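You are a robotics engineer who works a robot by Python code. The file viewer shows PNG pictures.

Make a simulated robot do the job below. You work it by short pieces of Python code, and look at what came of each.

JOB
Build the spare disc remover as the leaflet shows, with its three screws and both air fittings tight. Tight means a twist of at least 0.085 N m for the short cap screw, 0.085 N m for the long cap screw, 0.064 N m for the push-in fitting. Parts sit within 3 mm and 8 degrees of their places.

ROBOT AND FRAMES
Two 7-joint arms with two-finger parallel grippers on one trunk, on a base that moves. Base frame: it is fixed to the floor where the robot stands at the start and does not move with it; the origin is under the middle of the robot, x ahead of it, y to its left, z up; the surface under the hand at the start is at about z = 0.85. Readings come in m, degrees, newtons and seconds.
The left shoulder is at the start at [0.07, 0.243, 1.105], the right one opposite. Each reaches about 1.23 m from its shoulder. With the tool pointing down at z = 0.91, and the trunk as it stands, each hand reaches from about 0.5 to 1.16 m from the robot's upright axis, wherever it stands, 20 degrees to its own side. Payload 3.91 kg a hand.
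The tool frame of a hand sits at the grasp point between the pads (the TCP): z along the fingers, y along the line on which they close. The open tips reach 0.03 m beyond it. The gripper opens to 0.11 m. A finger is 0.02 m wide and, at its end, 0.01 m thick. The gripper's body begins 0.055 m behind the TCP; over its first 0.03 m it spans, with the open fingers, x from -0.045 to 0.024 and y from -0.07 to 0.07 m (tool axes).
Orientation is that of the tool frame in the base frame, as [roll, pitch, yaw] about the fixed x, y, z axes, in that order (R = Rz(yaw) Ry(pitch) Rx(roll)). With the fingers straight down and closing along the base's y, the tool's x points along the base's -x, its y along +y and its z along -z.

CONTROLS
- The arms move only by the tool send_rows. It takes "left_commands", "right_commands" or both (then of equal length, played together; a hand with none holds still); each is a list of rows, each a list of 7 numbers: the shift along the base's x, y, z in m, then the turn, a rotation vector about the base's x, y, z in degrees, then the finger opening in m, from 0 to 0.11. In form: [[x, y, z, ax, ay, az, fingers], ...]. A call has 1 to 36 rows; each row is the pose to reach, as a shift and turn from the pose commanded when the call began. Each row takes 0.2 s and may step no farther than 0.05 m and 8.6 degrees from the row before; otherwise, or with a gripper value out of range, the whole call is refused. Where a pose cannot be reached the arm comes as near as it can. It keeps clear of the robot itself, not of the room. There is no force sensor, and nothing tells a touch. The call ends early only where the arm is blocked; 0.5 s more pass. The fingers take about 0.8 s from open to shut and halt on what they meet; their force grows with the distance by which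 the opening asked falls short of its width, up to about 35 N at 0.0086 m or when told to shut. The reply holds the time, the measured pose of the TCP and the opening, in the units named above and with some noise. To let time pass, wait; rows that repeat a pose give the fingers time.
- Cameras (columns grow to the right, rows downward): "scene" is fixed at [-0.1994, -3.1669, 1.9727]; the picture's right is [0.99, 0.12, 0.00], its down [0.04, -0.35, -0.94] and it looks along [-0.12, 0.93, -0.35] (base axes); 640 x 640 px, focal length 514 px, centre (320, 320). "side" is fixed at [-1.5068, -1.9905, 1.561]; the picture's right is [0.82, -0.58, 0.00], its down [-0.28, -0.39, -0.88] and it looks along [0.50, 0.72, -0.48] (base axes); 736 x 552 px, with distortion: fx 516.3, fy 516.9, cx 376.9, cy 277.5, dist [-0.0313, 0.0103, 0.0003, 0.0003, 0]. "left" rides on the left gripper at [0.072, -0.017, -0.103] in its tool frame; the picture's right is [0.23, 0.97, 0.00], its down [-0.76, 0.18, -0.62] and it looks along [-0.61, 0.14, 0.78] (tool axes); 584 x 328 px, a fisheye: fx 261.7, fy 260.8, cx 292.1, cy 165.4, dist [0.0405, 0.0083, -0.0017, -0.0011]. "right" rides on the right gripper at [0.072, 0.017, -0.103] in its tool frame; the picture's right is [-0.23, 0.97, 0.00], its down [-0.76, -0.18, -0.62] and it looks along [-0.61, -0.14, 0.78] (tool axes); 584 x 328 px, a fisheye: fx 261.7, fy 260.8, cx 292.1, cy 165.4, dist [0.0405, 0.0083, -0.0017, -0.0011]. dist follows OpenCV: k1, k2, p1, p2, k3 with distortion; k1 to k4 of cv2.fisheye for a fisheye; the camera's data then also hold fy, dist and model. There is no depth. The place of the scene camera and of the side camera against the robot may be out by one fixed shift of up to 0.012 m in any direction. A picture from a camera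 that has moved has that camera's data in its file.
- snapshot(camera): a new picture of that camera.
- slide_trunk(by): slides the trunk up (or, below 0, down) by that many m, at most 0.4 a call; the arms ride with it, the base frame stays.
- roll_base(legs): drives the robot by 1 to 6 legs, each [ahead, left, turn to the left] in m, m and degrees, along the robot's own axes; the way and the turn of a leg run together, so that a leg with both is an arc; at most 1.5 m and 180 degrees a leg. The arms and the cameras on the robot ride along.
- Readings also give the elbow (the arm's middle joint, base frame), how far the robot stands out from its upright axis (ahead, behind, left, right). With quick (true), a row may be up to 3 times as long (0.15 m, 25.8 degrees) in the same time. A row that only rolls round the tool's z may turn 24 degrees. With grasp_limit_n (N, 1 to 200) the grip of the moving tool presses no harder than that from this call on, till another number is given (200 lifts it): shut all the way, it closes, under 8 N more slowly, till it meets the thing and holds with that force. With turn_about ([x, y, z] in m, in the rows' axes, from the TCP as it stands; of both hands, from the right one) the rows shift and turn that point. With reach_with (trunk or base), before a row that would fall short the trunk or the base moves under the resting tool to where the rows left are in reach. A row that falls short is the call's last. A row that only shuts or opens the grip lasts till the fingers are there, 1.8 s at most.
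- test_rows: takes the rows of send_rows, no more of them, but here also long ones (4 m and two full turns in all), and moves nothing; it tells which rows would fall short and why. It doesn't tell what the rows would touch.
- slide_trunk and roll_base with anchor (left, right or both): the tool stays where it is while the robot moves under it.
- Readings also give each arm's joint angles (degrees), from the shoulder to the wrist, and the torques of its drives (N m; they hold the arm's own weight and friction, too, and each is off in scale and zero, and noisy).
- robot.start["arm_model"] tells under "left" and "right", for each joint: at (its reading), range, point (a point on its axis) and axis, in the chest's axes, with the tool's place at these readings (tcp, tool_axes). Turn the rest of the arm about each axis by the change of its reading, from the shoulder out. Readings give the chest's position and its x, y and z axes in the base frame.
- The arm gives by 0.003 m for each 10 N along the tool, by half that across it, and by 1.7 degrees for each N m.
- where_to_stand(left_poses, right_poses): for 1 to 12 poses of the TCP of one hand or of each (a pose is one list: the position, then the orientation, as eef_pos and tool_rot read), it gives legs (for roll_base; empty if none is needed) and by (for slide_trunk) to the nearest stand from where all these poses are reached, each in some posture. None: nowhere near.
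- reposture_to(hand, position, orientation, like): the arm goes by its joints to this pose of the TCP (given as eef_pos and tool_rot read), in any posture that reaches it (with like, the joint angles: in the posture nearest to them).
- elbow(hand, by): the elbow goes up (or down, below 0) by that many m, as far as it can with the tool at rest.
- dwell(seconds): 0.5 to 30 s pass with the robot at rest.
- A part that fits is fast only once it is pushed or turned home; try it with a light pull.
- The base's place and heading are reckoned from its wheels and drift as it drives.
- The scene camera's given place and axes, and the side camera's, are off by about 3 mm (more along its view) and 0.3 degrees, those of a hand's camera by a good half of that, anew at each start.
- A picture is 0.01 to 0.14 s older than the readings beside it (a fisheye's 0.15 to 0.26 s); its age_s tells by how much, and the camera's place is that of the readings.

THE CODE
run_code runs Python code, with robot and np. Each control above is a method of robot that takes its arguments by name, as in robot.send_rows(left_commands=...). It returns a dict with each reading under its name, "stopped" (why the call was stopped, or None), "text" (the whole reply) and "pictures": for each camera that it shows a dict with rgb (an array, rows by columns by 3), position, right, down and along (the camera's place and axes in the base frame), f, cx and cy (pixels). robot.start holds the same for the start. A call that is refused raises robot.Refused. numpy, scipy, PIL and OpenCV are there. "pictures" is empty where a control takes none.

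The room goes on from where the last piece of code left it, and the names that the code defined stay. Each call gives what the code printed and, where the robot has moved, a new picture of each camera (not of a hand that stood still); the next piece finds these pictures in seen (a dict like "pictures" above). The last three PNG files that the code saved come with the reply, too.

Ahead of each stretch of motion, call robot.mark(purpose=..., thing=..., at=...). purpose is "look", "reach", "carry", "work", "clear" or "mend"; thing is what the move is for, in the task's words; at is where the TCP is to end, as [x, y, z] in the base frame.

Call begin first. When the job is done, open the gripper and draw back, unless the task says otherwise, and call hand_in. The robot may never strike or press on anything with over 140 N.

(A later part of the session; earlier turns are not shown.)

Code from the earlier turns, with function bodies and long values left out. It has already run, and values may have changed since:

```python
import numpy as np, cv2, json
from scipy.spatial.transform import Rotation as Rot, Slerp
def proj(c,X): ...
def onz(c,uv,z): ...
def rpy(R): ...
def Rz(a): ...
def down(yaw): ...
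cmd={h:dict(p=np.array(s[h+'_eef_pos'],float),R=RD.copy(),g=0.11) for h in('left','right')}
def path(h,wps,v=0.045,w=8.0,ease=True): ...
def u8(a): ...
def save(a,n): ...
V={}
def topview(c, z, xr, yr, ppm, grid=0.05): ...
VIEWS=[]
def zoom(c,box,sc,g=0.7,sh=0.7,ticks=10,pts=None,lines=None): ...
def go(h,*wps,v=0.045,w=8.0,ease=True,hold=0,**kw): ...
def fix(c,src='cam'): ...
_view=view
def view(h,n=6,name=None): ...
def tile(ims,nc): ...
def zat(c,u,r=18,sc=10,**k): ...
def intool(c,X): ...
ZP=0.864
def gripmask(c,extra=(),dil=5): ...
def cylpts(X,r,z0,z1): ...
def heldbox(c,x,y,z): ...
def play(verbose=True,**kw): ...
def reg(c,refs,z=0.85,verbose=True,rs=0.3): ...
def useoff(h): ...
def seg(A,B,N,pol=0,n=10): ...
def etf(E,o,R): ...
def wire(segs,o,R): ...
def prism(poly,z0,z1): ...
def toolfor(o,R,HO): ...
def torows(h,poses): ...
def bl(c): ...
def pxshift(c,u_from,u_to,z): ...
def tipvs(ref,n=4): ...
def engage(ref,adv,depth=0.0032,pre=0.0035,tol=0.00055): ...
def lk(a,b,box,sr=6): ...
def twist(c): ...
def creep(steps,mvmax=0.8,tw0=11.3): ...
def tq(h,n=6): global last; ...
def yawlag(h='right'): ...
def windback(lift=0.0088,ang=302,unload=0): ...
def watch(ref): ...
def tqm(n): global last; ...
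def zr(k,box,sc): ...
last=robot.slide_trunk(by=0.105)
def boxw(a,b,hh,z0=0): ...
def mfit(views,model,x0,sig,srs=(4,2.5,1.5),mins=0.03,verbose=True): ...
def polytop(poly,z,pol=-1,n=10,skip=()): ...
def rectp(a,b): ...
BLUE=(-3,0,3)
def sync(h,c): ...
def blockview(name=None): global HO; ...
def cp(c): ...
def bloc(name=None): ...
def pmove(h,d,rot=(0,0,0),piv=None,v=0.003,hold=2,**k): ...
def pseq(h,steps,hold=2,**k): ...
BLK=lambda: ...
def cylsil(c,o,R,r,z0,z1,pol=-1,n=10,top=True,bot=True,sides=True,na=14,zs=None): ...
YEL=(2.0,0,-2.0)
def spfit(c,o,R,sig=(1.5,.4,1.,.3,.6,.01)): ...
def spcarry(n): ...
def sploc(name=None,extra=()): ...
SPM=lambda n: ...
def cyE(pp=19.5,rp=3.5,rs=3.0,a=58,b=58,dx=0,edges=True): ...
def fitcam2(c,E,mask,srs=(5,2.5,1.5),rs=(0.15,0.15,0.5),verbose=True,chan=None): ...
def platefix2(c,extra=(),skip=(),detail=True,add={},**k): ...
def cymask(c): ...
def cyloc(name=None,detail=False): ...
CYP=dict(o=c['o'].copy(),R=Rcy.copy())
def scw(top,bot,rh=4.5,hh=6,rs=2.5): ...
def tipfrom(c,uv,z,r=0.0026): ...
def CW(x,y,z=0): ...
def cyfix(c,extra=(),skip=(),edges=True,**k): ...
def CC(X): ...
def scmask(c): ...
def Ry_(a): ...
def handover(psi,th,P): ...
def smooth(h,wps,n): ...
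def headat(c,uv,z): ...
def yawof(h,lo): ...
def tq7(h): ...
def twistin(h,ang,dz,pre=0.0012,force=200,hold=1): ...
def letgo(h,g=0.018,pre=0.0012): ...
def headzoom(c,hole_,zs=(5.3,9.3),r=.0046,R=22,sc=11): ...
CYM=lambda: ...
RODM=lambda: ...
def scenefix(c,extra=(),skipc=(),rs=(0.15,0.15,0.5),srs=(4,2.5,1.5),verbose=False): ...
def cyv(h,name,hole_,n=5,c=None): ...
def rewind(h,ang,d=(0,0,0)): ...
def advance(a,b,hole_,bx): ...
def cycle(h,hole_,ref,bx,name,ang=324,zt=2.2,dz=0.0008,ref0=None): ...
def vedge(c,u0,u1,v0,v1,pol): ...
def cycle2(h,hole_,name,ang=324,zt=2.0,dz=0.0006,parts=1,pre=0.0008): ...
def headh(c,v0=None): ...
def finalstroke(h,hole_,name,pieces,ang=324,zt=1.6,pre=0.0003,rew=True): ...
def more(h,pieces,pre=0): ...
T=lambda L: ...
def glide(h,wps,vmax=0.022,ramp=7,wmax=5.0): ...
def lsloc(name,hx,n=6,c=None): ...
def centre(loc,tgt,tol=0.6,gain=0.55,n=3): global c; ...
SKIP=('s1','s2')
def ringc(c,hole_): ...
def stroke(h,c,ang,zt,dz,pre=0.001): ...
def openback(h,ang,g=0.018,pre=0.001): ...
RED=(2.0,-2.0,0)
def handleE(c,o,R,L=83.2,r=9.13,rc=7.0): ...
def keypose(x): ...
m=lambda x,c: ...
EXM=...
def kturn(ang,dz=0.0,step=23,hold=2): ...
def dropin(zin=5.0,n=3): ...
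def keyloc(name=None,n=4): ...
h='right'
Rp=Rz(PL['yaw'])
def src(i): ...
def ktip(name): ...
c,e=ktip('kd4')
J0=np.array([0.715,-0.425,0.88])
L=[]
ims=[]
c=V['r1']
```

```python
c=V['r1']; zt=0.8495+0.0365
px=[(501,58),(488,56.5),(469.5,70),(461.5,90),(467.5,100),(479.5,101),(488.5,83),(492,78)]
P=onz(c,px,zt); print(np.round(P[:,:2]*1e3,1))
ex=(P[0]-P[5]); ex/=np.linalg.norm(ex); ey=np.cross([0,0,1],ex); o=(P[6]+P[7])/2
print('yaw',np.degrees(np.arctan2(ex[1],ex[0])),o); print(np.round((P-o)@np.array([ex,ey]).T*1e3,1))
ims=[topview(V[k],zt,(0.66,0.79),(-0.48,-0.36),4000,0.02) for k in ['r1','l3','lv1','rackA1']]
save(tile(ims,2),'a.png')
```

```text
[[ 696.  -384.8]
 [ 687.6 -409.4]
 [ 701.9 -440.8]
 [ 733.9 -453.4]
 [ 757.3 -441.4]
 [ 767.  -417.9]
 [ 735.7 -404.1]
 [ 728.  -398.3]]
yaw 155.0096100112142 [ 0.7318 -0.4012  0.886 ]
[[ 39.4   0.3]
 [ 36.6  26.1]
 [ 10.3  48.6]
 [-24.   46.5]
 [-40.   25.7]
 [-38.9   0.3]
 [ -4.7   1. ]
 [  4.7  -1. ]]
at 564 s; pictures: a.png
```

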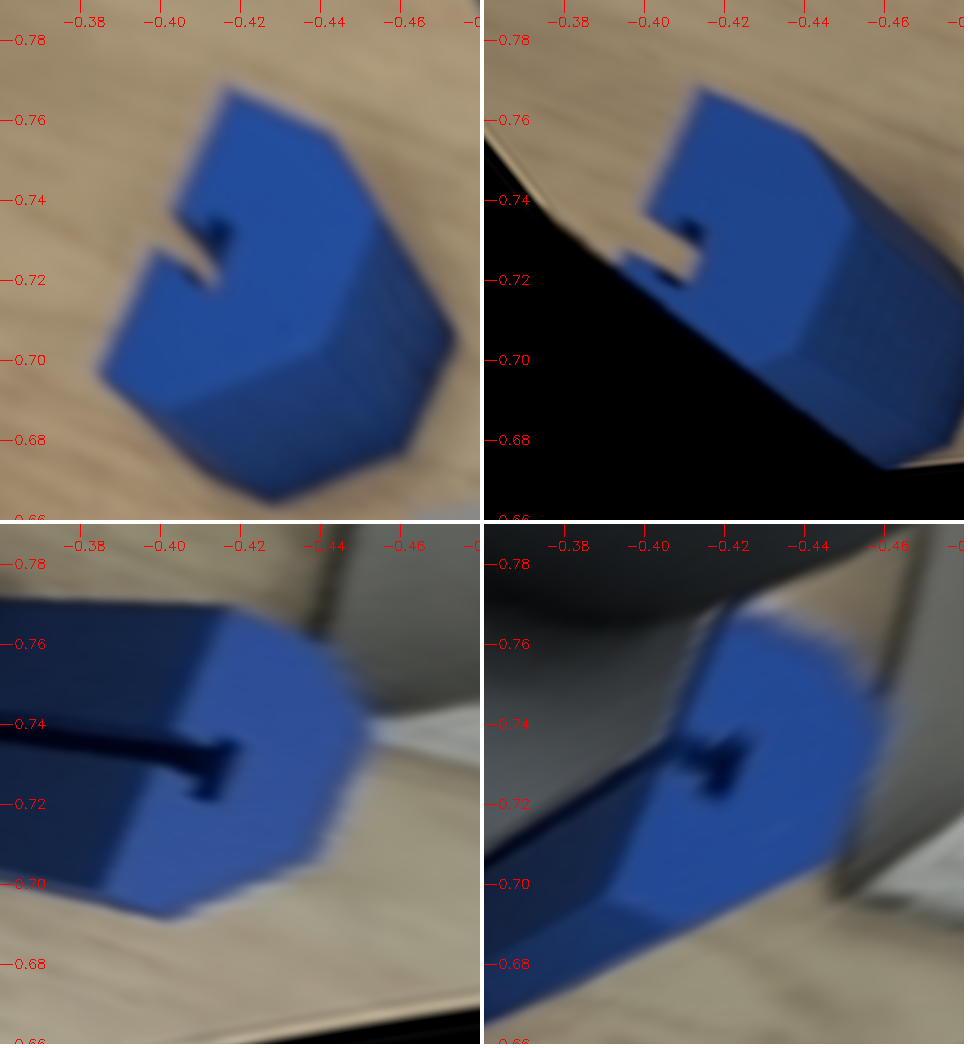

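```python
JO=np.array([0.7318,-0.4012,0.886]); JY=155.0; JR=Rz(JY)
go(h,(cmd[h]['p']+[0,0,-0.003],None,None),ease=False,hold=0,verbose=False)
robot.mark(purpose='clear',thing='hex key',at=list(map(float,cmd[h]['p']+[0,0,0.05])))
go(h,(None,None,0.104),hold=1,verbose=False)
useoff(h); p=cmd[h]['p'].copy()
gp=JO+JR@[0,0.010,0]; hov=gp+[0,0,0.055]
go(h,(p+[0,0,0.045],None,None),v=0.023,ease=False,verbose=False); p=cmd[h]['p'].copy()
robot.mark(purpose='reach',thing='blue jaw',at=list(map(float,gp)))
ps=path(h,[(p+[0.03,0.04,0.02],down(52),None),((0.52,-0.57,1.05),down(-30),None),(hov+[-0.02,-0.015,0.04],down(-100),None),(hov,down(-115),0.102)],v=0.045,w=8.3)
r=robot.test_rows(right_commands=torows(h,ps)); print(r['text'][:300],len(ps))
if 'every row' in r['text']:
    play(right=ps+[ps[-1]]*2)
    c=view('right',6,'j1'); reg(c,[V['r1'],V['bl1'],V['cy1']],0.85)
    JP=[(39,0),(39,18),(10,47),(-24,47),(-39,26),(-39,0)]
    save(zoom(c,(190,30,400,200),5,lines=[wire(prism(JP,-36.5,0),JO,JR)]),'a.png')
```

```text
every row is in reach 24
right pos [ 0.7252 -0.4113  0.9399] err mm [-2.4 -1.  -1.1] rot err [0.3 0.1 0.2] open 0.1021 q [82.1, 65.8, -80.3, 109.0, 87.6, -92.9, 157.6] t 571.2
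cam-tool [ 0.7262 -0.4092  0.9403] vs reading mm [1.  2.1 0.4] vs cmd [-1.3  1.1 -0.7] rot [0.25 0.13 0.29]
reg [-1.24 -1.9   0.69  0.28 -0.11 -0.26] sd [0.24 0.26 0.27] n 45 rms 1.03 tool [ 0.7249 -0.4104  0.9406] true-raw [ 357.9 -658.4 1059.4]
at 571 s; pictures: scene, right, side, a.png
```

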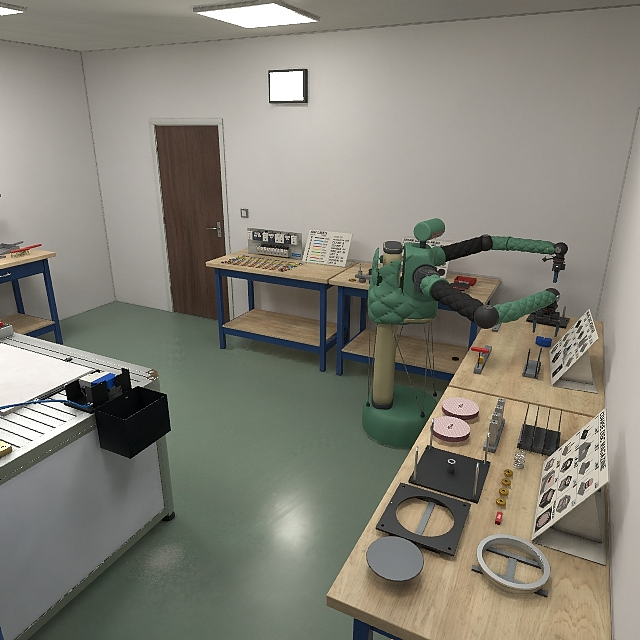

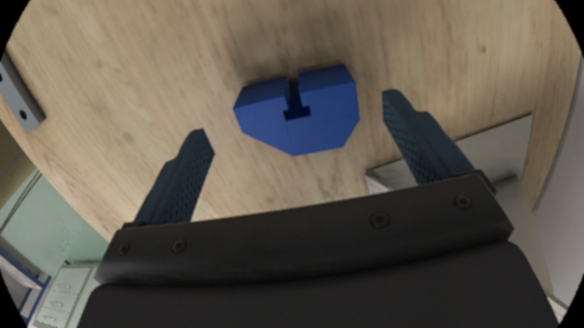

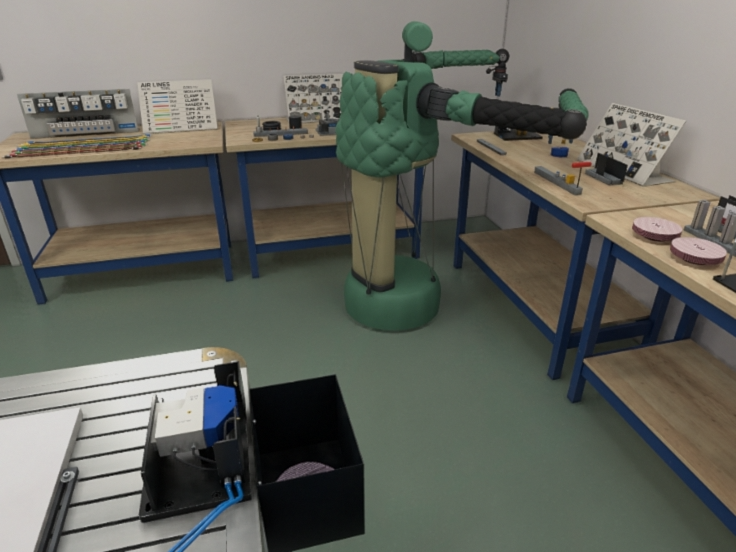

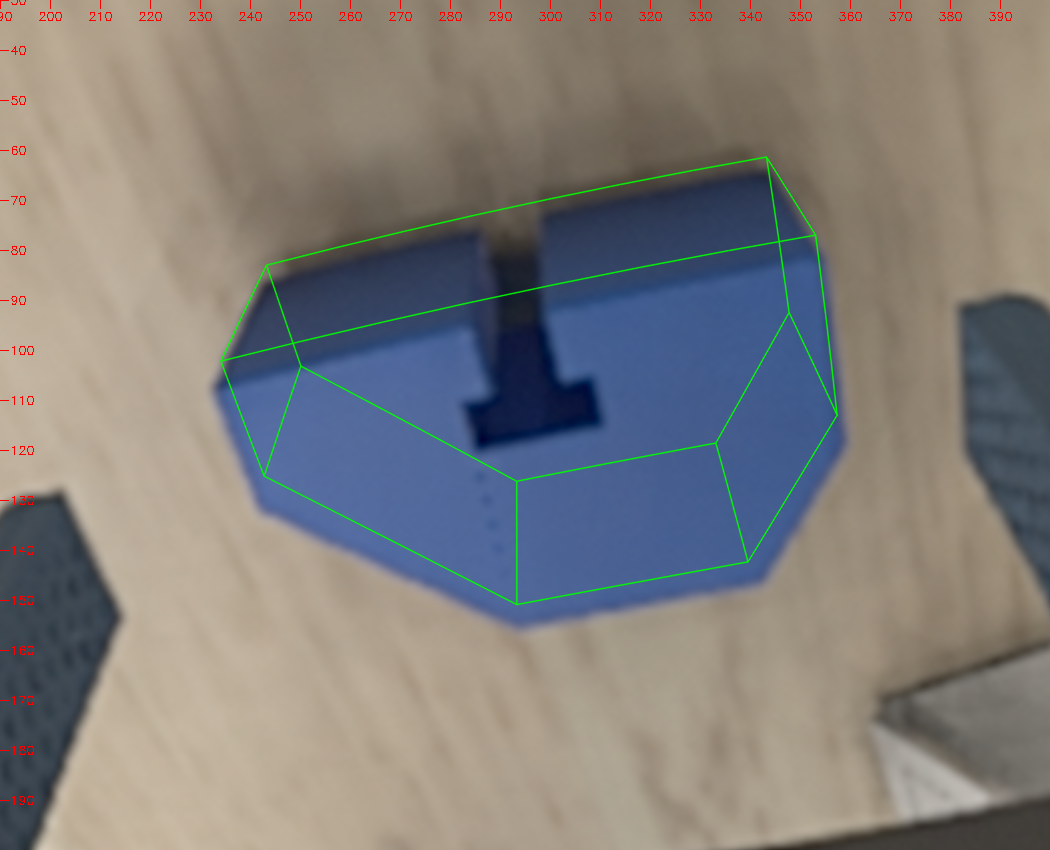

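```python
def jawE(d,bottom=True,n=10,slot=True):
    H,W,D,a,d1,b,d2,y1,x1,x2,y2=d
    out=[(W,0),(W,y1),(x1,D),(x2,D),(-W,y2),(-W,0)]
    Eo=polytop(out,0,-1,n,skip=(5,))
    E=[Eo]
    if bottom:
        E+=[seg((-W,0,-H),(-a,0,-H),(0,-1,0),-1,8),seg((a,0,-H),(W,0,-H),(0,-1,0),-1,8),seg((-W,0,0),(-W,0,-H),(-1,0,0),-1,6),seg((W,0,0),(W,0,-H),(1,0,0),-1,6)]
    Ei=[seg((-W,0,0),(-a,0,0),(0,-1,0),-1,10),seg((a,0,0),(W,0,0),(0,-1,0),-1,10)]
    if slot: Ei+=[seg((-b+1,d2,0),(b-1,d2,0),(0,-1,0),-1,10),seg((b,d1+1,0),(b,d2-1,0),(-1,0,0),-1,4),seg((-b,d1+1,0),(-b,d2-1,0),(1,0,0),-1,4),seg((a+0.8,d1,0),(b-0.8,d1,0),(0,1,0),-1,3),seg((-a-0.8,d1,0),(-b+0.8,d1,0),(0,1,0),-1,3),seg((-a,1,0),(-a,d1-1,0),(1,0,0),-1,6),seg((a,1,0),(a,d1-1,0),(-1,0,0),-1,6)]
    return np.vstack(E),np.vstack(Ei)
JD=[36.5,39,47,4.7,10,8,16,18,10,-24,26]
def jm(i): return lambda x,c: etf(jawE(x[3:])[i],np.array([x[0],x[1],849.5+x[3]])*1e-3,Rz(x[2]))
c=V['j1']; c2=dict(c)
def jm2(x,cc): return jm(0 if cc is c else 1)(x,cc)
x=mfit([(c,None,BLUE),(c2,None,(0,2.5,2.5))],jm2,[730.8,-403.8,155]+JD,[4,4,3,2]+[2]*10,srs=(4,2.5,1.5,1.2))
print(dict(zip('x y yaw H W D a d1 b d2 y1 x1 x2 y2'.split(),np.round(x,2))))
save(zoom(c,(225,55,370,165),8,pts=np.vstack([jm(0)(x,c)[:,:3],jm(1)(x,c)[:,:3]])),'a.png')
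```

```text
mfit [ 730.2  -402.88  155.43   39.82   39.81   46.95    4.61   10.01    8.56   17.23   19.01    9.95  -25.91   27.15] 
  sd [0.07 0.07 0.1  0.24 0.08 0.16 0.09 0.13 0.08 0.11 0.31 0.32 0.25 0.35] n [78, 56] med 0.1 out 0
{'x': np.float64(730.2), 'y': np.float64(-402.88), 'yaw': np.float64(155.43), 'H': np.float64(39.82), 'W': np.float64(39.81), 'D': np.float64(46.95), 'a': np.float64(4.61), 'd1': np.float64(10.01), 'b': np.float64(8.56), 'd2': np.float64(17.23), 'y1': np.float64(19.01), 'x1': np.float64(9.95), 'x2': np.float64(-25.91), 'y2': np.float64(27.15)}
at 571 s; pictures: a.png
```

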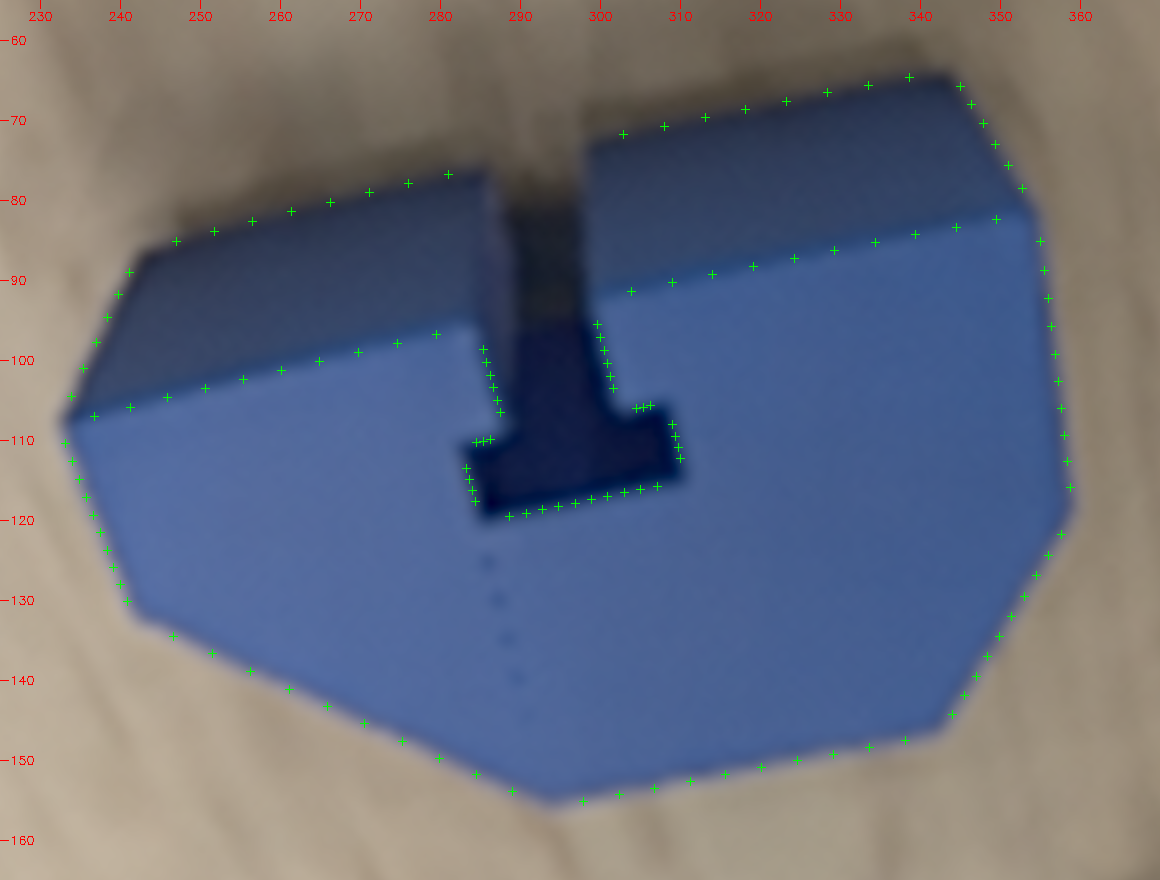

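```python
JX=x.copy(); JD=list(x[3:])
print(CYP)
RH=CW(0,57,66-85.65)
L=[]
for i,c in enumerate(VIEWS):
    if 'raw' not in c or 'p' not in c: continue
    if np.linalg.norm(c['p'][:2]-CW(0,0,0)[:2])>0.06 or i<[j for j,v in enumerate(VIEWS) if v.get('name')=='cy8'][0]: continue
    u=proj(c,RH)[0]
    if 20<u[0]<560 and 15<u[1]<190: L.append((i,c['name'],c['h'],np.round(u).astype(int).tolist(),np.round(CC(c['position'])).astype(int).tolist()))
for l in L: print(l)
```

```text
{'o': array([ 0.8638, -0.0471,  0.9496]), 'R': array([[ 0.4195, -0.9078,  0.    ],
       [ 0.9078,  0.4195,  0.    ],
       [ 0.    ,  0.    ,  1.    ]])}
(138, 'ls5', 'right', [234, 33], [67, 50, 229])
(154, 'lu1', 'left', [262, 117], [0, -72, 224])
(155, 'lu2', 'left', [262, 121], [1, -72, 216])
(156, 'lu3', 'left', [261, 125], [1, -72, 209])
(157, 'lu4', 'left', [259, 147], [3, -71, 169])
(158, 'lu5', 'left', [255, 168], [2, -71, 140])
(159, 'lu6', 'left', [255, 167], [2, -72, 141])
(160, 'lv1', 'left', [381, 120], [-92, 8, 135])
(161, 'lv2', 'left', [380, 72], [-74, 52, 138])
(162, 'lv3', 'left', [381, 121], [-94, 8, 135])
(163, 'lv4a', 'left', [380, 70], [-74, 51, 138])
(164, 'lv4', 'left', [379, 124], [-94, 10, 133])
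(165, 'lv5a', 'left', [381, 73], [-75, 52, 136])
(166, 'lv5', 'left', [380, 123], [-93, 9, 133])
(167, 'lv6a', 'left', [380, 73], [-74, 53, 136])
(168, 'lv6', 'left', [380, 122], [-93, 8, 135])
(169, 'lv7a', 'left', [382, 74], [-75, 52, 136])
(170, 'lv7', 'left', [380, 123], [-92, 8, 134])
(177, 'lt7', 'right', [235, 42], [69, 55, 217])
(178, 'lt8', 'right', [229, 42], [72, 50, 211])
(179, None, 'right', [229, 42], [72, 50, 211])
(180, None, 'right', [231, 42], [71, 51, 211])
(181, None, 'right', [231, 42], [71, 51, 211])
(182, None, 'right', [232, 43], [71, 52, 212])
(183, 'lt9', 'right', [230, 45], [72, 53, 204])
(184, 'lt10', 'right', [216, 55], [71, 51, 163])
(185, 'lt11', 'right', [209, 68], [69, 53, 135])
(186, 'lt12', 'right', [210, 68], [69, 53, 135])
(187, 'lw0', 'right', [209, 65], [67, 55, 135])
(188, 'lw1', 'right', [206, 63], [69, 53, 135])
(189, 'lw2', 'right', [205, 66], [69, 53, 133])
(190, 'lw3', 'right', [207, 66], [69, 55, 133])
(191, 'lw4', 'right', [204, 64], [67, 53, 131])
(195, 'kc4', 'right', [239, 34], [68, 54, 242])
(196, None, 'right', [235, 34], [69, 52, 237])
(197, None, 'right', [235, 33], [68, 52, 237])
(198, None, 'right', [236, 33], [68, 53, 238])
(199, 'kc5', 'right', [236, 34], [68, 54, 236])
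(200, None, 'right', [230, 55], [84, 30, 234])
(201, None, 'right', [234, 77], [90, 4, 236])
(202, None, 'right', [245, 95], [86, -24, 236])
(203, 'kc6', 'right', [245, 95], [86, -24, 236])
(205, None, 'right', [262, 110], [74, -48, 236])
(206, None, 'right', [282, 115], [51, -64, 235])
(207, None, 'right', [302, 115], [25, -72, 234])
(208, None, 'right', [321, 106], [-3, -65, 233])
(209, None, 'right', [346, 85], [-37, -45, 231])
(210, None, 'right', [351, 48], [-54, -1, 232])
(214, None, 'right', [306, 111], [20, -72, 240])
(215, None, 'right', [306, 114], [19, -72, 235])
(216, None, 'right', [324, 107], [-7, -69, 234])
(217, None, 'right', [230, 52], [53, -11, 239])
(218, None, 'right', [230, 52], [53, -11, 239])
(219, None, 'right', [232, 53], [54, -10, 239])
(220, None, 'right', [231, 54], [55, -11, 238])
(221, None, 'right', [230, 55], [55, -10, 236])
(222, None, 'right', [233, 76], [47, -35, 235])
(223, None, 'right', [243, 96], [28, -55, 233])
(224, None, 'right', [259, 108], [5, -69, 235])
at 571 s; pictures: none, as the robot has not moved
```

```python
RR=Rp@np.array([[1,0,0],[0,0,1],[0,-1,0.]])  # z along plate +y
def rodlines(x0,z0,r,rh,ya,yb):
    o=CW(x0,0,z0); t=np.linspace(0,2*np.pi,40); C=lambda r,y: o+(np.c_[r*np.cos(t),r*np.sin(t),0*t+y]*1e-3)@RR.T
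    return [C(r,28.4),C(r,ya),C(rh,ya),C(rh,yb)]
ims=[]
for k in ['lu6','lv3','lv7','lt12','lw2','lw4']:
    c=V[k]
    if k in('lu6','lv3','lv7','lt12','lw2','lw4'):
        try: scenefix(c,EXM+[cylpts(CW(-18,0),.008,0.9496,0.98),cylpts(CW(18,0),.008,0.9496,0.98)],SKIP,verbose=True)
        except Exception as ex: print(ex)
    ims.append(zat(c,CW(0,47,-19),28,7,lines=[rodlines(0,-19,4,8,54,60)]))
save(tile(ims,3),'a.png')
save(tile([zat(V[k],CW(0,47,-19),28,7,g=1.0) for k in ['lu6','lv3','lv7','lt12','lw2','lw4']],3),'b.png')
```

```text
fit [ 0.01 -0.11 -0.01  0.03 -0.    0.  ] sd [0.31 0.33 0.29] n [131, 38] med 0.19 out 0
fit [ 0.26 -0.37 -0.31  0.04  0.01  0.09] sd [1.06 0.7  0.91] n [46, 7] med 0.16 out 2
fit [ 0.   -0.19 -0.32  0.02 -0.    0.07] sd [0.59 0.55 0.82] n [45, 9] med 0.19 out 0
fit [-0.07 -0.3  -0.01  0.09 -0.01  0.05] sd [0.5  0.55 0.41] n [62, 25] med 0.21 out 2
fit [-0.08 -0.36 -0.06  0.13  0.01  0.14] sd [0.43 0.52 0.39] n [62, 28] med 0.2 out 5
fit [-0.12 -0.51 -0.12  0.15  0.02  0.13] sd [0.43 0.52 0.4 ] n [62, 30] med 0.26 out 2
at 571 s; pictures: a.png, b.png
```

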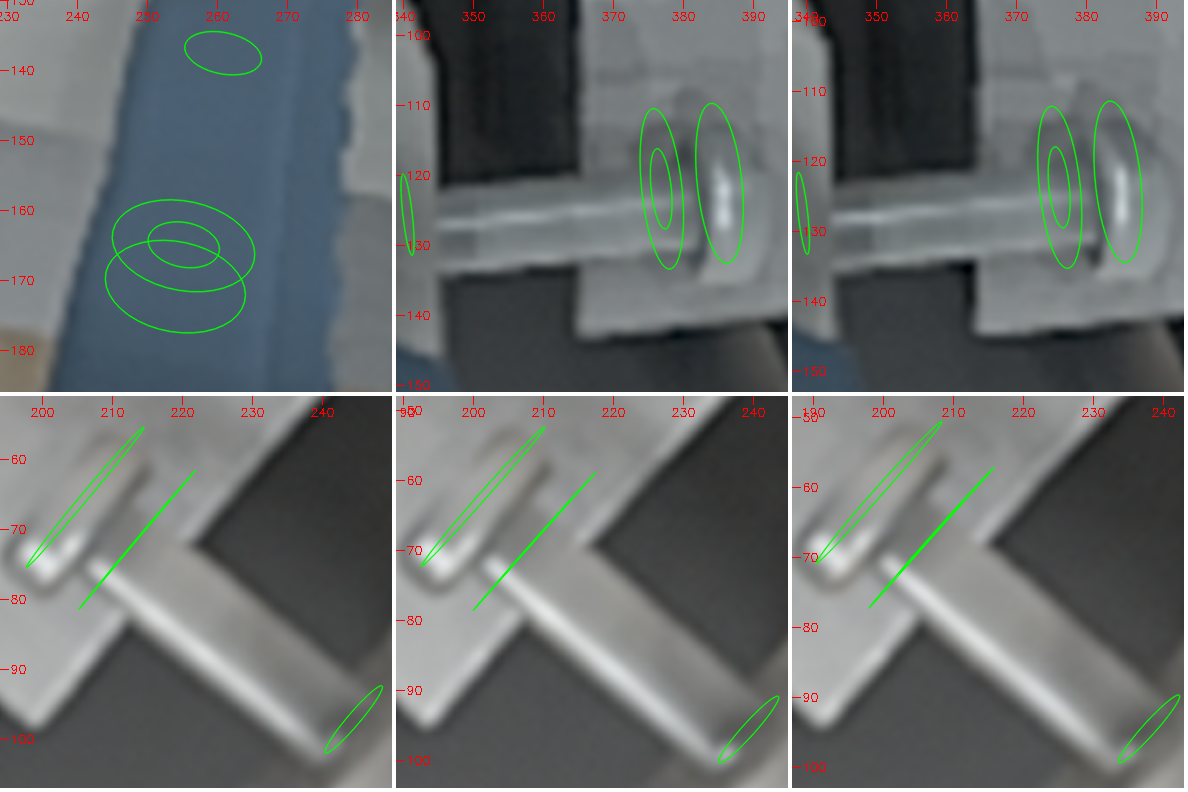

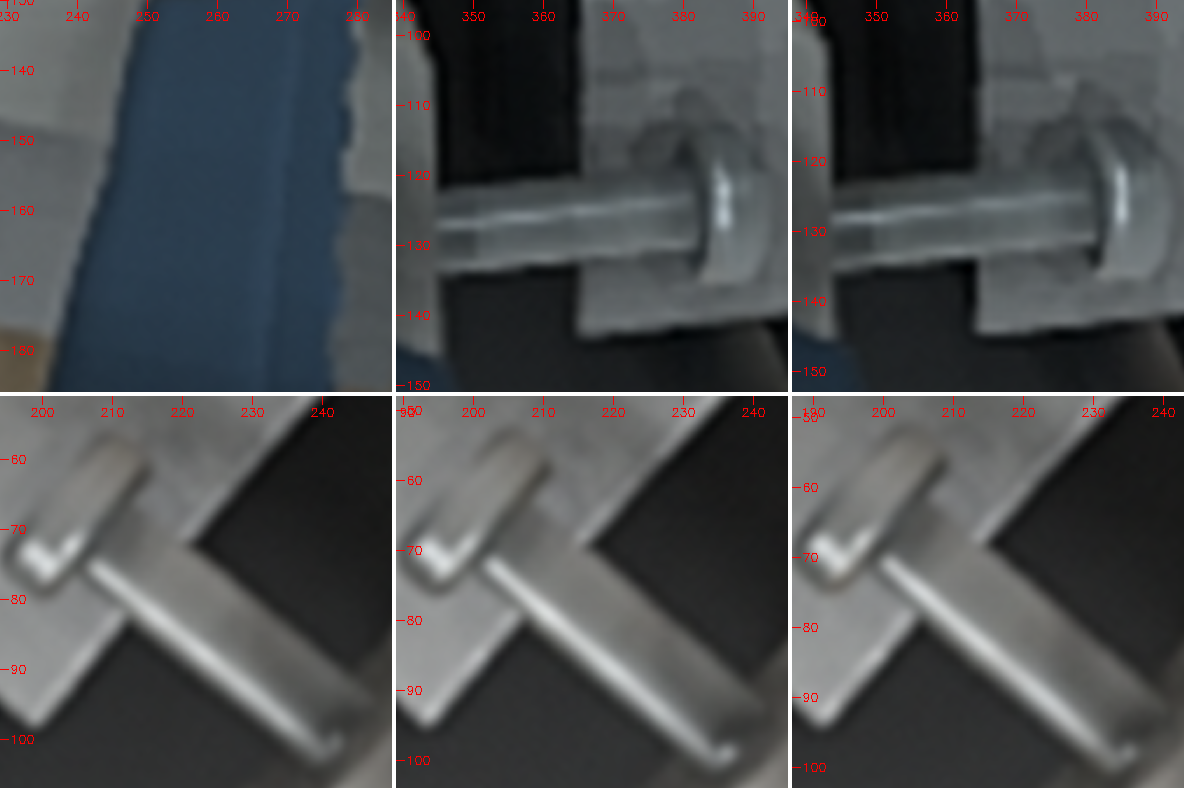

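```python
def rview(c,z,xr,yr,ppm=20,o=None,R=None,g=1.0,grid=2,lab=10):
    """picture right = +y, down = +x of frame (o,R), mm"""
    o=CW(0,0,0) if o is None else o; R=Rp if R is None else R
    Y,X=np.meshgrid(np.arange(yr[0],yr[1],1/ppm),np.arange(xr[0],xr[1],1/ppm)); P=o+np.c_[X.ravel(),Y.ravel(),0*X.ravel()+z]*1e-3@R.T
    u=proj(c,P).astype(np.float32); a=cv2.remap(np.asarray(c['rgb'],np.float32),u[:,0].reshape(X.shape),u[:,1].reshape(X.shape),cv2.INTER_CUBIC)
    lo,hi=np.percentile(a,1),np.percentile(a,99.5); a=np.ascontiguousarray(u8(np.clip((a-lo)/(hi-lo),0,1)**g*255))
    for y in np.arange(np.ceil(yr[0]/grid)*grid,yr[1],grid):
        q=int(round((y-yr[0])*ppm)); cv2.line(a,(q,0),(q,14 if y%lab==0 else 7),(255,0,0),1)
        if y%lab==0: cv2.putText(a,str(int(y)),(q-10,28),0,0.5,(255,0,0),1)
    for x in np.arange(np.ceil(xr[0]/grid)*grid,xr[1],grid):
        q=int(round((x-xr[0])*ppm)); cv2.line(a,(0,q),(14 if x%lab==0 else 7,q),(255,0,0),1)
        if x%lab==0: cv2.putText(a,str(int(x)),(16,q+5),0,0.5,(255,0,0),1)
    return a
ks=['lt11','lw2','lw4','lv4a','lv6a','lv7']
for k in ['lt11','lv4a','lv6a']: scenefix(V[k],EXM+[cylpts(CW(-18,0),.008,0.9496,0.98),cylpts(CW(18,0),.008,0.9496,0.98)],SKIP,verbose=True)
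ims=[rview(V[k],-19,(-12,12),(48,68),20,grid=1,lab=5) for k in ks]
save(tile(ims,3),'a.png')
```

```text
fit [-0.06 -0.46 -0.01  0.14  0.01  0.13] sd [0.43 0.53 0.39] n [63, 30] med 0.22 out 4
fit [-0.03 -0.47  0.06  0.13  0.01 -0.01] sd [0.48 0.41 0.31] n [115, 30] med 0.19 out 6
fit [-0.05 -0.44  0.07  0.12 -0.   -0.04] sd [0.5  0.41 0.32] n [113, 28] med 0.19 out 2
at 571 s; pictures: a.png
```

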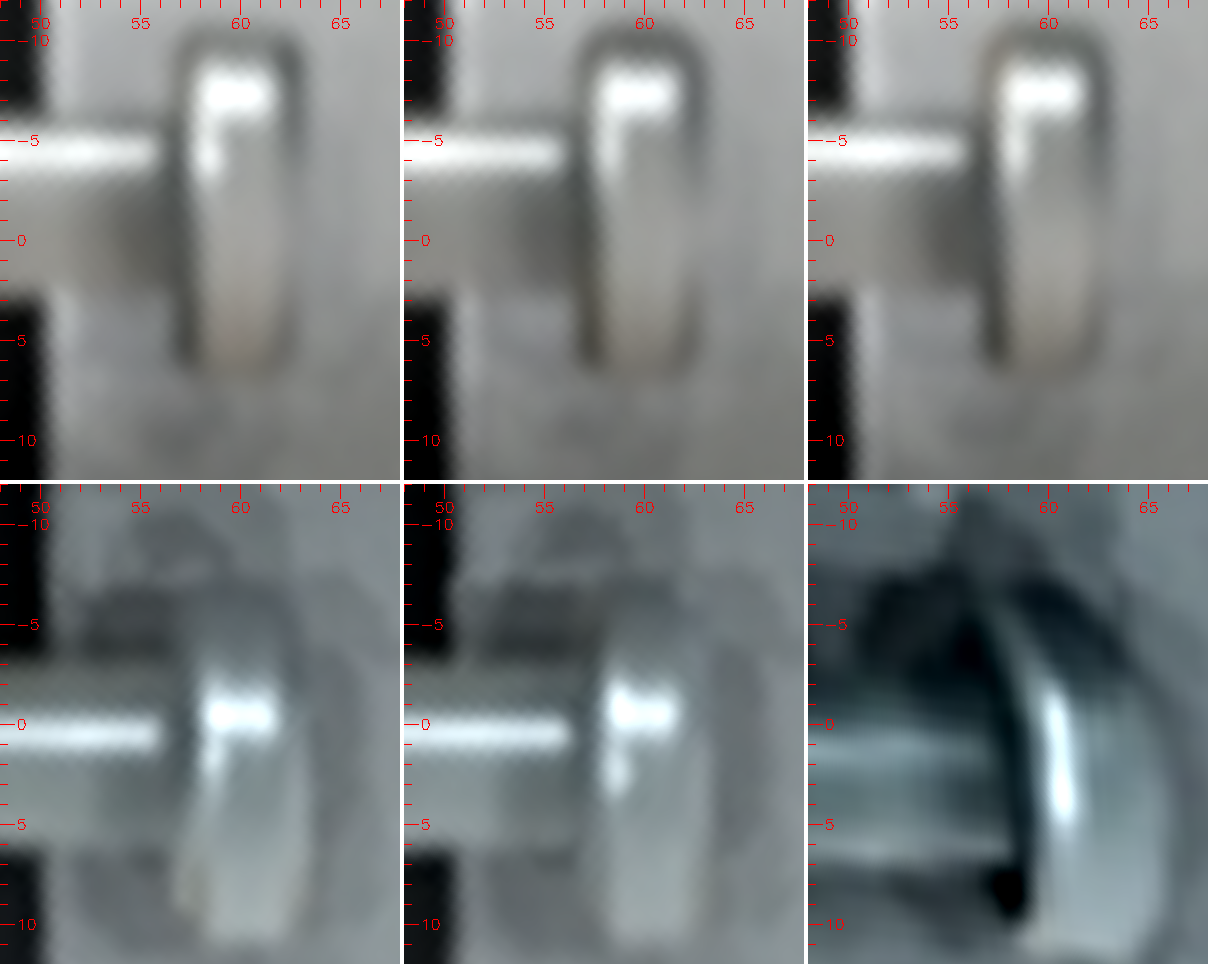

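```python
c=V['j1']; sync(h,c)
JO=np.array([JX[0],JX[1],849.5+JX[3]])*1e-3; JR=Rz(JX[2]); gp=JO+JR@[0,0.0105,0]+[0,0,0.001]
robot.mark(purpose='reach',thing='blue jaw',at=list(map(float,gp)))
ps=smooth(h,[(gp+[0,0,0.03],down(JX[2]+90-0.25),0.098),(gp,None,0.094)],7); play(right=ps+[ps[-1]]*2)
c=view('right',6,'j2'); reg(c,[V['j1']],0.8495)
def jfit(c,o,R,sig=(3,3,1.5,0.5,0.5,2),extra=(),bottom=True,srs=(4,2.5,1.5),piv=(0,13,0),verbose=True):
    E0,E1=jawE(JD,bottom); mask=gripmask(c,list(extra),dil=3); pv=np.array(piv)*1e-3
    def pose(x):
        Q=R@Rot.from_rotvec(np.radians(x[3:])).as_matrix(); return o+R@(x[:3]*1e-3+pv)-Q@pv,Q
    c2=dict(c)
    x=mfit([(c,mask,BLUE),(c2,mask,(0,2.5,2.5))],lambda x,cc: etf(E0 if cc is c else E1,*pose(x)),np.zeros(6),sig,srs=srs,verbose=verbose); c['ep']=np.vstack([c['ep'],c2['ep']])
    return pose(x)
o,R=jfit(c,JO,JR); print('jaw origin in tool',intool(c,o)*1e3,'axes',np.round(c['M'].T@R,3))
save(zoom(c,(185,70,400,215),5.5,pts=np.vstack([etf(E,o,R)[:,:3] for E in jawE(JD)])),'a.png')
```

```text
right pos [ 0.7285 -0.4112  0.8893] err mm [ 2.7  1.2 -1. ] rot err [ 0.3 -0.1  0. ] open 0.0942 q [78.5, 65.6, -81.2, 108.3, 84.5, -89.2, 157.2] t 573.3
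cam-tool [ 0.7293 -0.4108  0.8889] vs reading mm [ 0.8  0.4 -0.4] vs cmd [ 3.5  1.6 -1.4] rot [ 0.24 -0.15  0.03]
reg [-2.14 -1.04  1.79  0.15 -0.08 -0.08] sd [0.08 0.09 0.03] n 55 rms 0.8 tool [ 0.7273 -0.4115  0.8905] true-raw [ 359.3 -657.5 1059.6]
mfit [ 0.02  0.17 -0.3  -0.23  0.22  0.12] 
  sd [0.04 0.08 0.1  0.1  0.14 0.12] n [54, 54] med 0.1 out 1
jaw origin in tool [ 8.9018 -1.0212  1.5273] axes [[-0.008 -1.     0.004]
 [-1.     0.008 -0.003]
 [ 0.003 -0.004 -1.   ]]
at 573 s; pictures: scene, right, side, a.png
```

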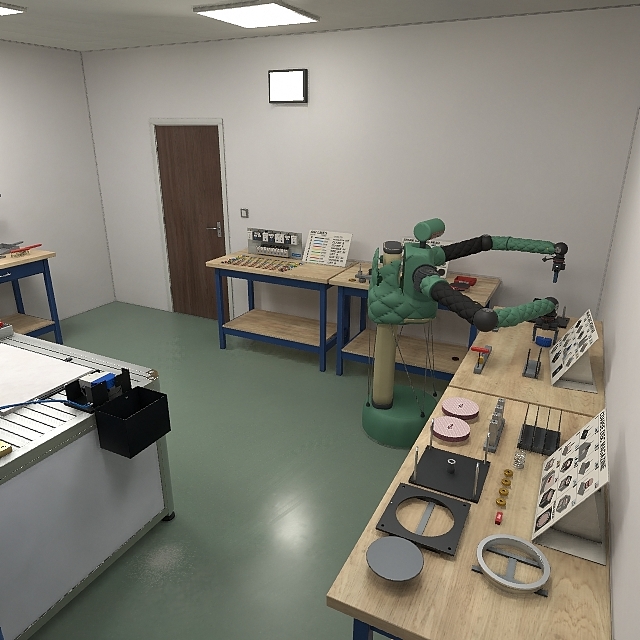

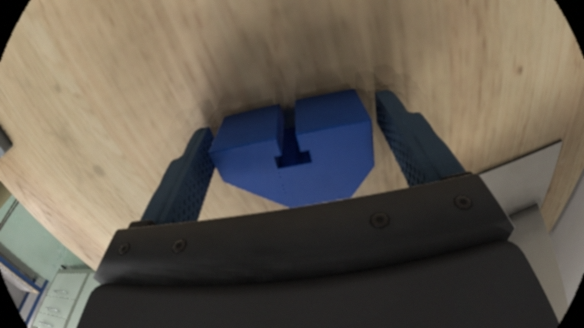

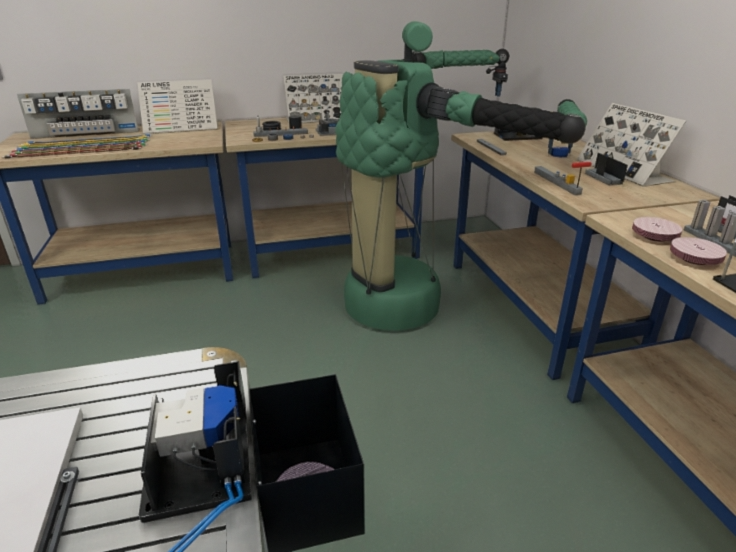

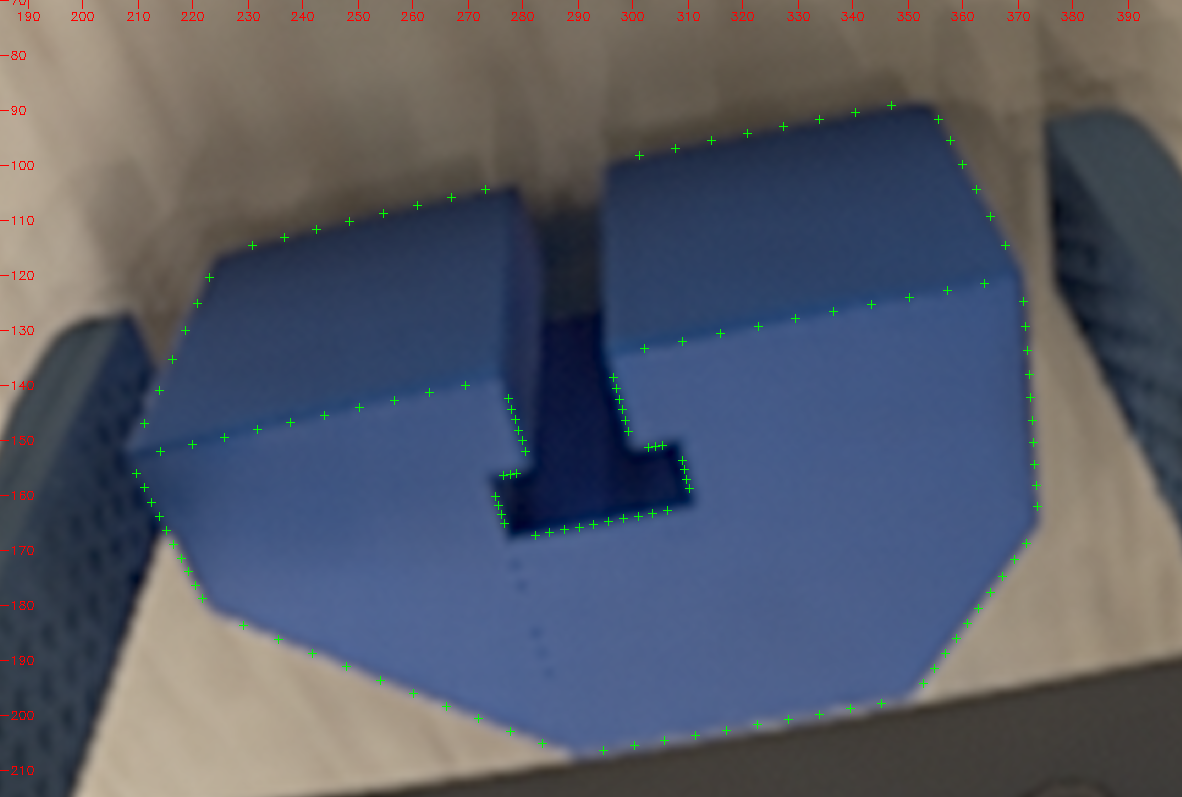

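```python
go(h,(None,None,0.06),hold=1,grasp_limit_n=200)
c=view('right',6,'j3'); reg(c,[V['j2'],V['j1']],0.8495)
o,R=jfit(c,o+c['M']@[0,0.001,0],R); JH=(intool(c,o),c['M'].T@R); print('jaw origin in tool',JH[0]*1e3,np.round(JH[1],3),last['right_opening'])
JT=CW(0,59.7-13.6,0); JT[2]=ZP+0.049+0.040
def jtool(dz): return toolfor(JT+[0,0,dz*1e-3],Rp,JH)
tp,M=jtool(29+7); print(tp,rpy(M))
useoff(h); p=cmd[h]['p'].copy()
robot.mark(purpose='carry',thing='blue jaw',at=list(map(float,jtool(0)[0])))
ps=glide(h,[(p+[0,0,0.03],None,None),(p+[0.01,0.03,0.10],down(-85),None),((0.81,-0.22,1.03),down(-10),None),(tp+Rp@[0,-0.015,0]+[0,0,0.03],down(60),None),(tp+[0,0,0.012],M,None),(tp,None,None)],0.035,5,wmax=8)
r=robot.test_rows(right_commands=torows(h,ps[::2])); print(r['text'][:300],len(ps))
```

```text
right pos [ 0.7286 -0.4113  0.8894] err mm [ 2.8  1.1 -0.9] rot err [ 0.3 -0.1  0. ] open 0.0799 q [78.5, 65.6, -81.2, 108.3, 84.6, -89.3, 157.1] t 574.3
cam-tool [ 0.7294 -0.4109  0.8891] vs reading mm [ 0.8  0.4 -0.3] vs cmd [ 3.6  1.5 -1.2] rot [ 0.23 -0.07  0.04]
reg [-1.99 -1.13  1.78  0.16 -0.07 -0.1 ] sd [0.04 0.05 0.02] n 126 rms 0.79 tool [ 0.7274 -0.4117  0.8907] true-raw [ 359.5 -657.7 1059.7]
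mfit [-0.02  0.48 -0.12 -0.03  0.04 -0.5 ] 
  sd [0.05 0.1  0.13 0.11 0.16 0.14] n [34, 51] med 0.11 out 0
jaw origin in tool [ 8.4937 -0.1151  1.7826] [[ 0.001 -1.     0.003]
 [-1.    -0.001 -0.005]
 [ 0.005 -0.003 -1.   ]] 0.0799
[0.8866 0.0025 0.9908] [-179.7008   -0.1568 -114.7334]
every row is in reach 29
at 574 s; pictures: scene, right, side
```

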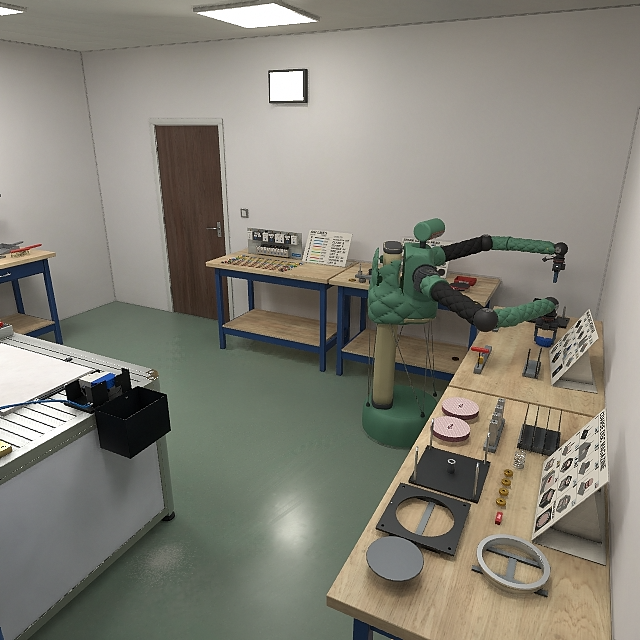

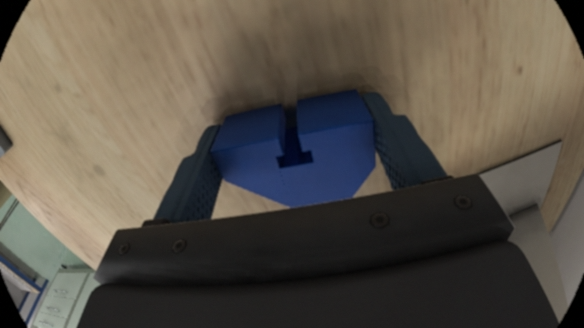

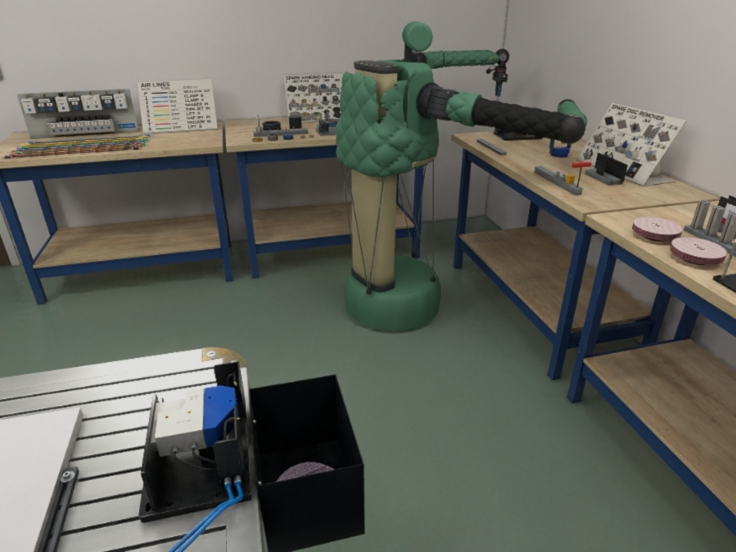

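```python
play(right=ps+[ps[-1]]*2)
def jawmask(c): return [heldbox(c,(-.040,.0095),(-.041,.041),(0.001,0.043))]
def jloc(name=None,n=5,refit=True):
    global JH
    c=fix(_view(h,n,name)); scenefix(c,jawmask(c)+EXM,SKIP,verbose=True)
    if refit:
        o,R=jfit(c,c['p']+c['M']@JH[0],c['M']@JH[1],sig=(.5,1,1,.7,.2,.3),verbose=False,srs=(3,1.5)); print('in hand',np.round(intool(c,o)*1e3,2),'n',len(c['ep']))
    else: o,R=c['p']+c['M']@JH[0],c['M']@JH[1]
    e=(o+R@[0,0.0136,-0.035]-(JT+Rp@[0,0.0136,-0.035]))@Rp*1e3; rv=np.degrees(Rot.from_matrix(Rp.T@R).as_rotvec())
    print('pocket err',np.round(e,2),'rot',np.round(rv,2),'tq1',last['right_joint torques'][0]); c['o']=o; c['R']=R
    return c,e
c,e=jloc('j4')
save(zoom(c,(185,10,400,215),5,pts=c['ep'][:0].reshape(0,3) if False else None,lines=[rodlines(0,-15.7,4,8,56.7,62.7),[np.array([CW(x_,y_-0.42,0) for x_,y_ in rectp(57.86,57.63)*2])]]),'a.png')
```

```text
right pos [0.8871 0.0014 0.9911] err mm [ 0.5 -1.1  0.3] rot err [-0.1  0.1 -0.1] open 0.0799 q [89.0, 21.5, -82.2, 81.0, 87.0, -97.0, -6.0] t 581.4
fit [-1.04  1.78 -0.8   0.08  0.05  0.4 ] sd [0.3  0.41 0.34] n [61, 46] med 0.18 out 4
in hand [ 8.62 -0.05  1.93] n 72
pocket err [-0.77 -0.47 35.54] rot [-0.03  0.06  0.22] tq1 60.29
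at 581 s; pictures: scene, right, side, a.png
```

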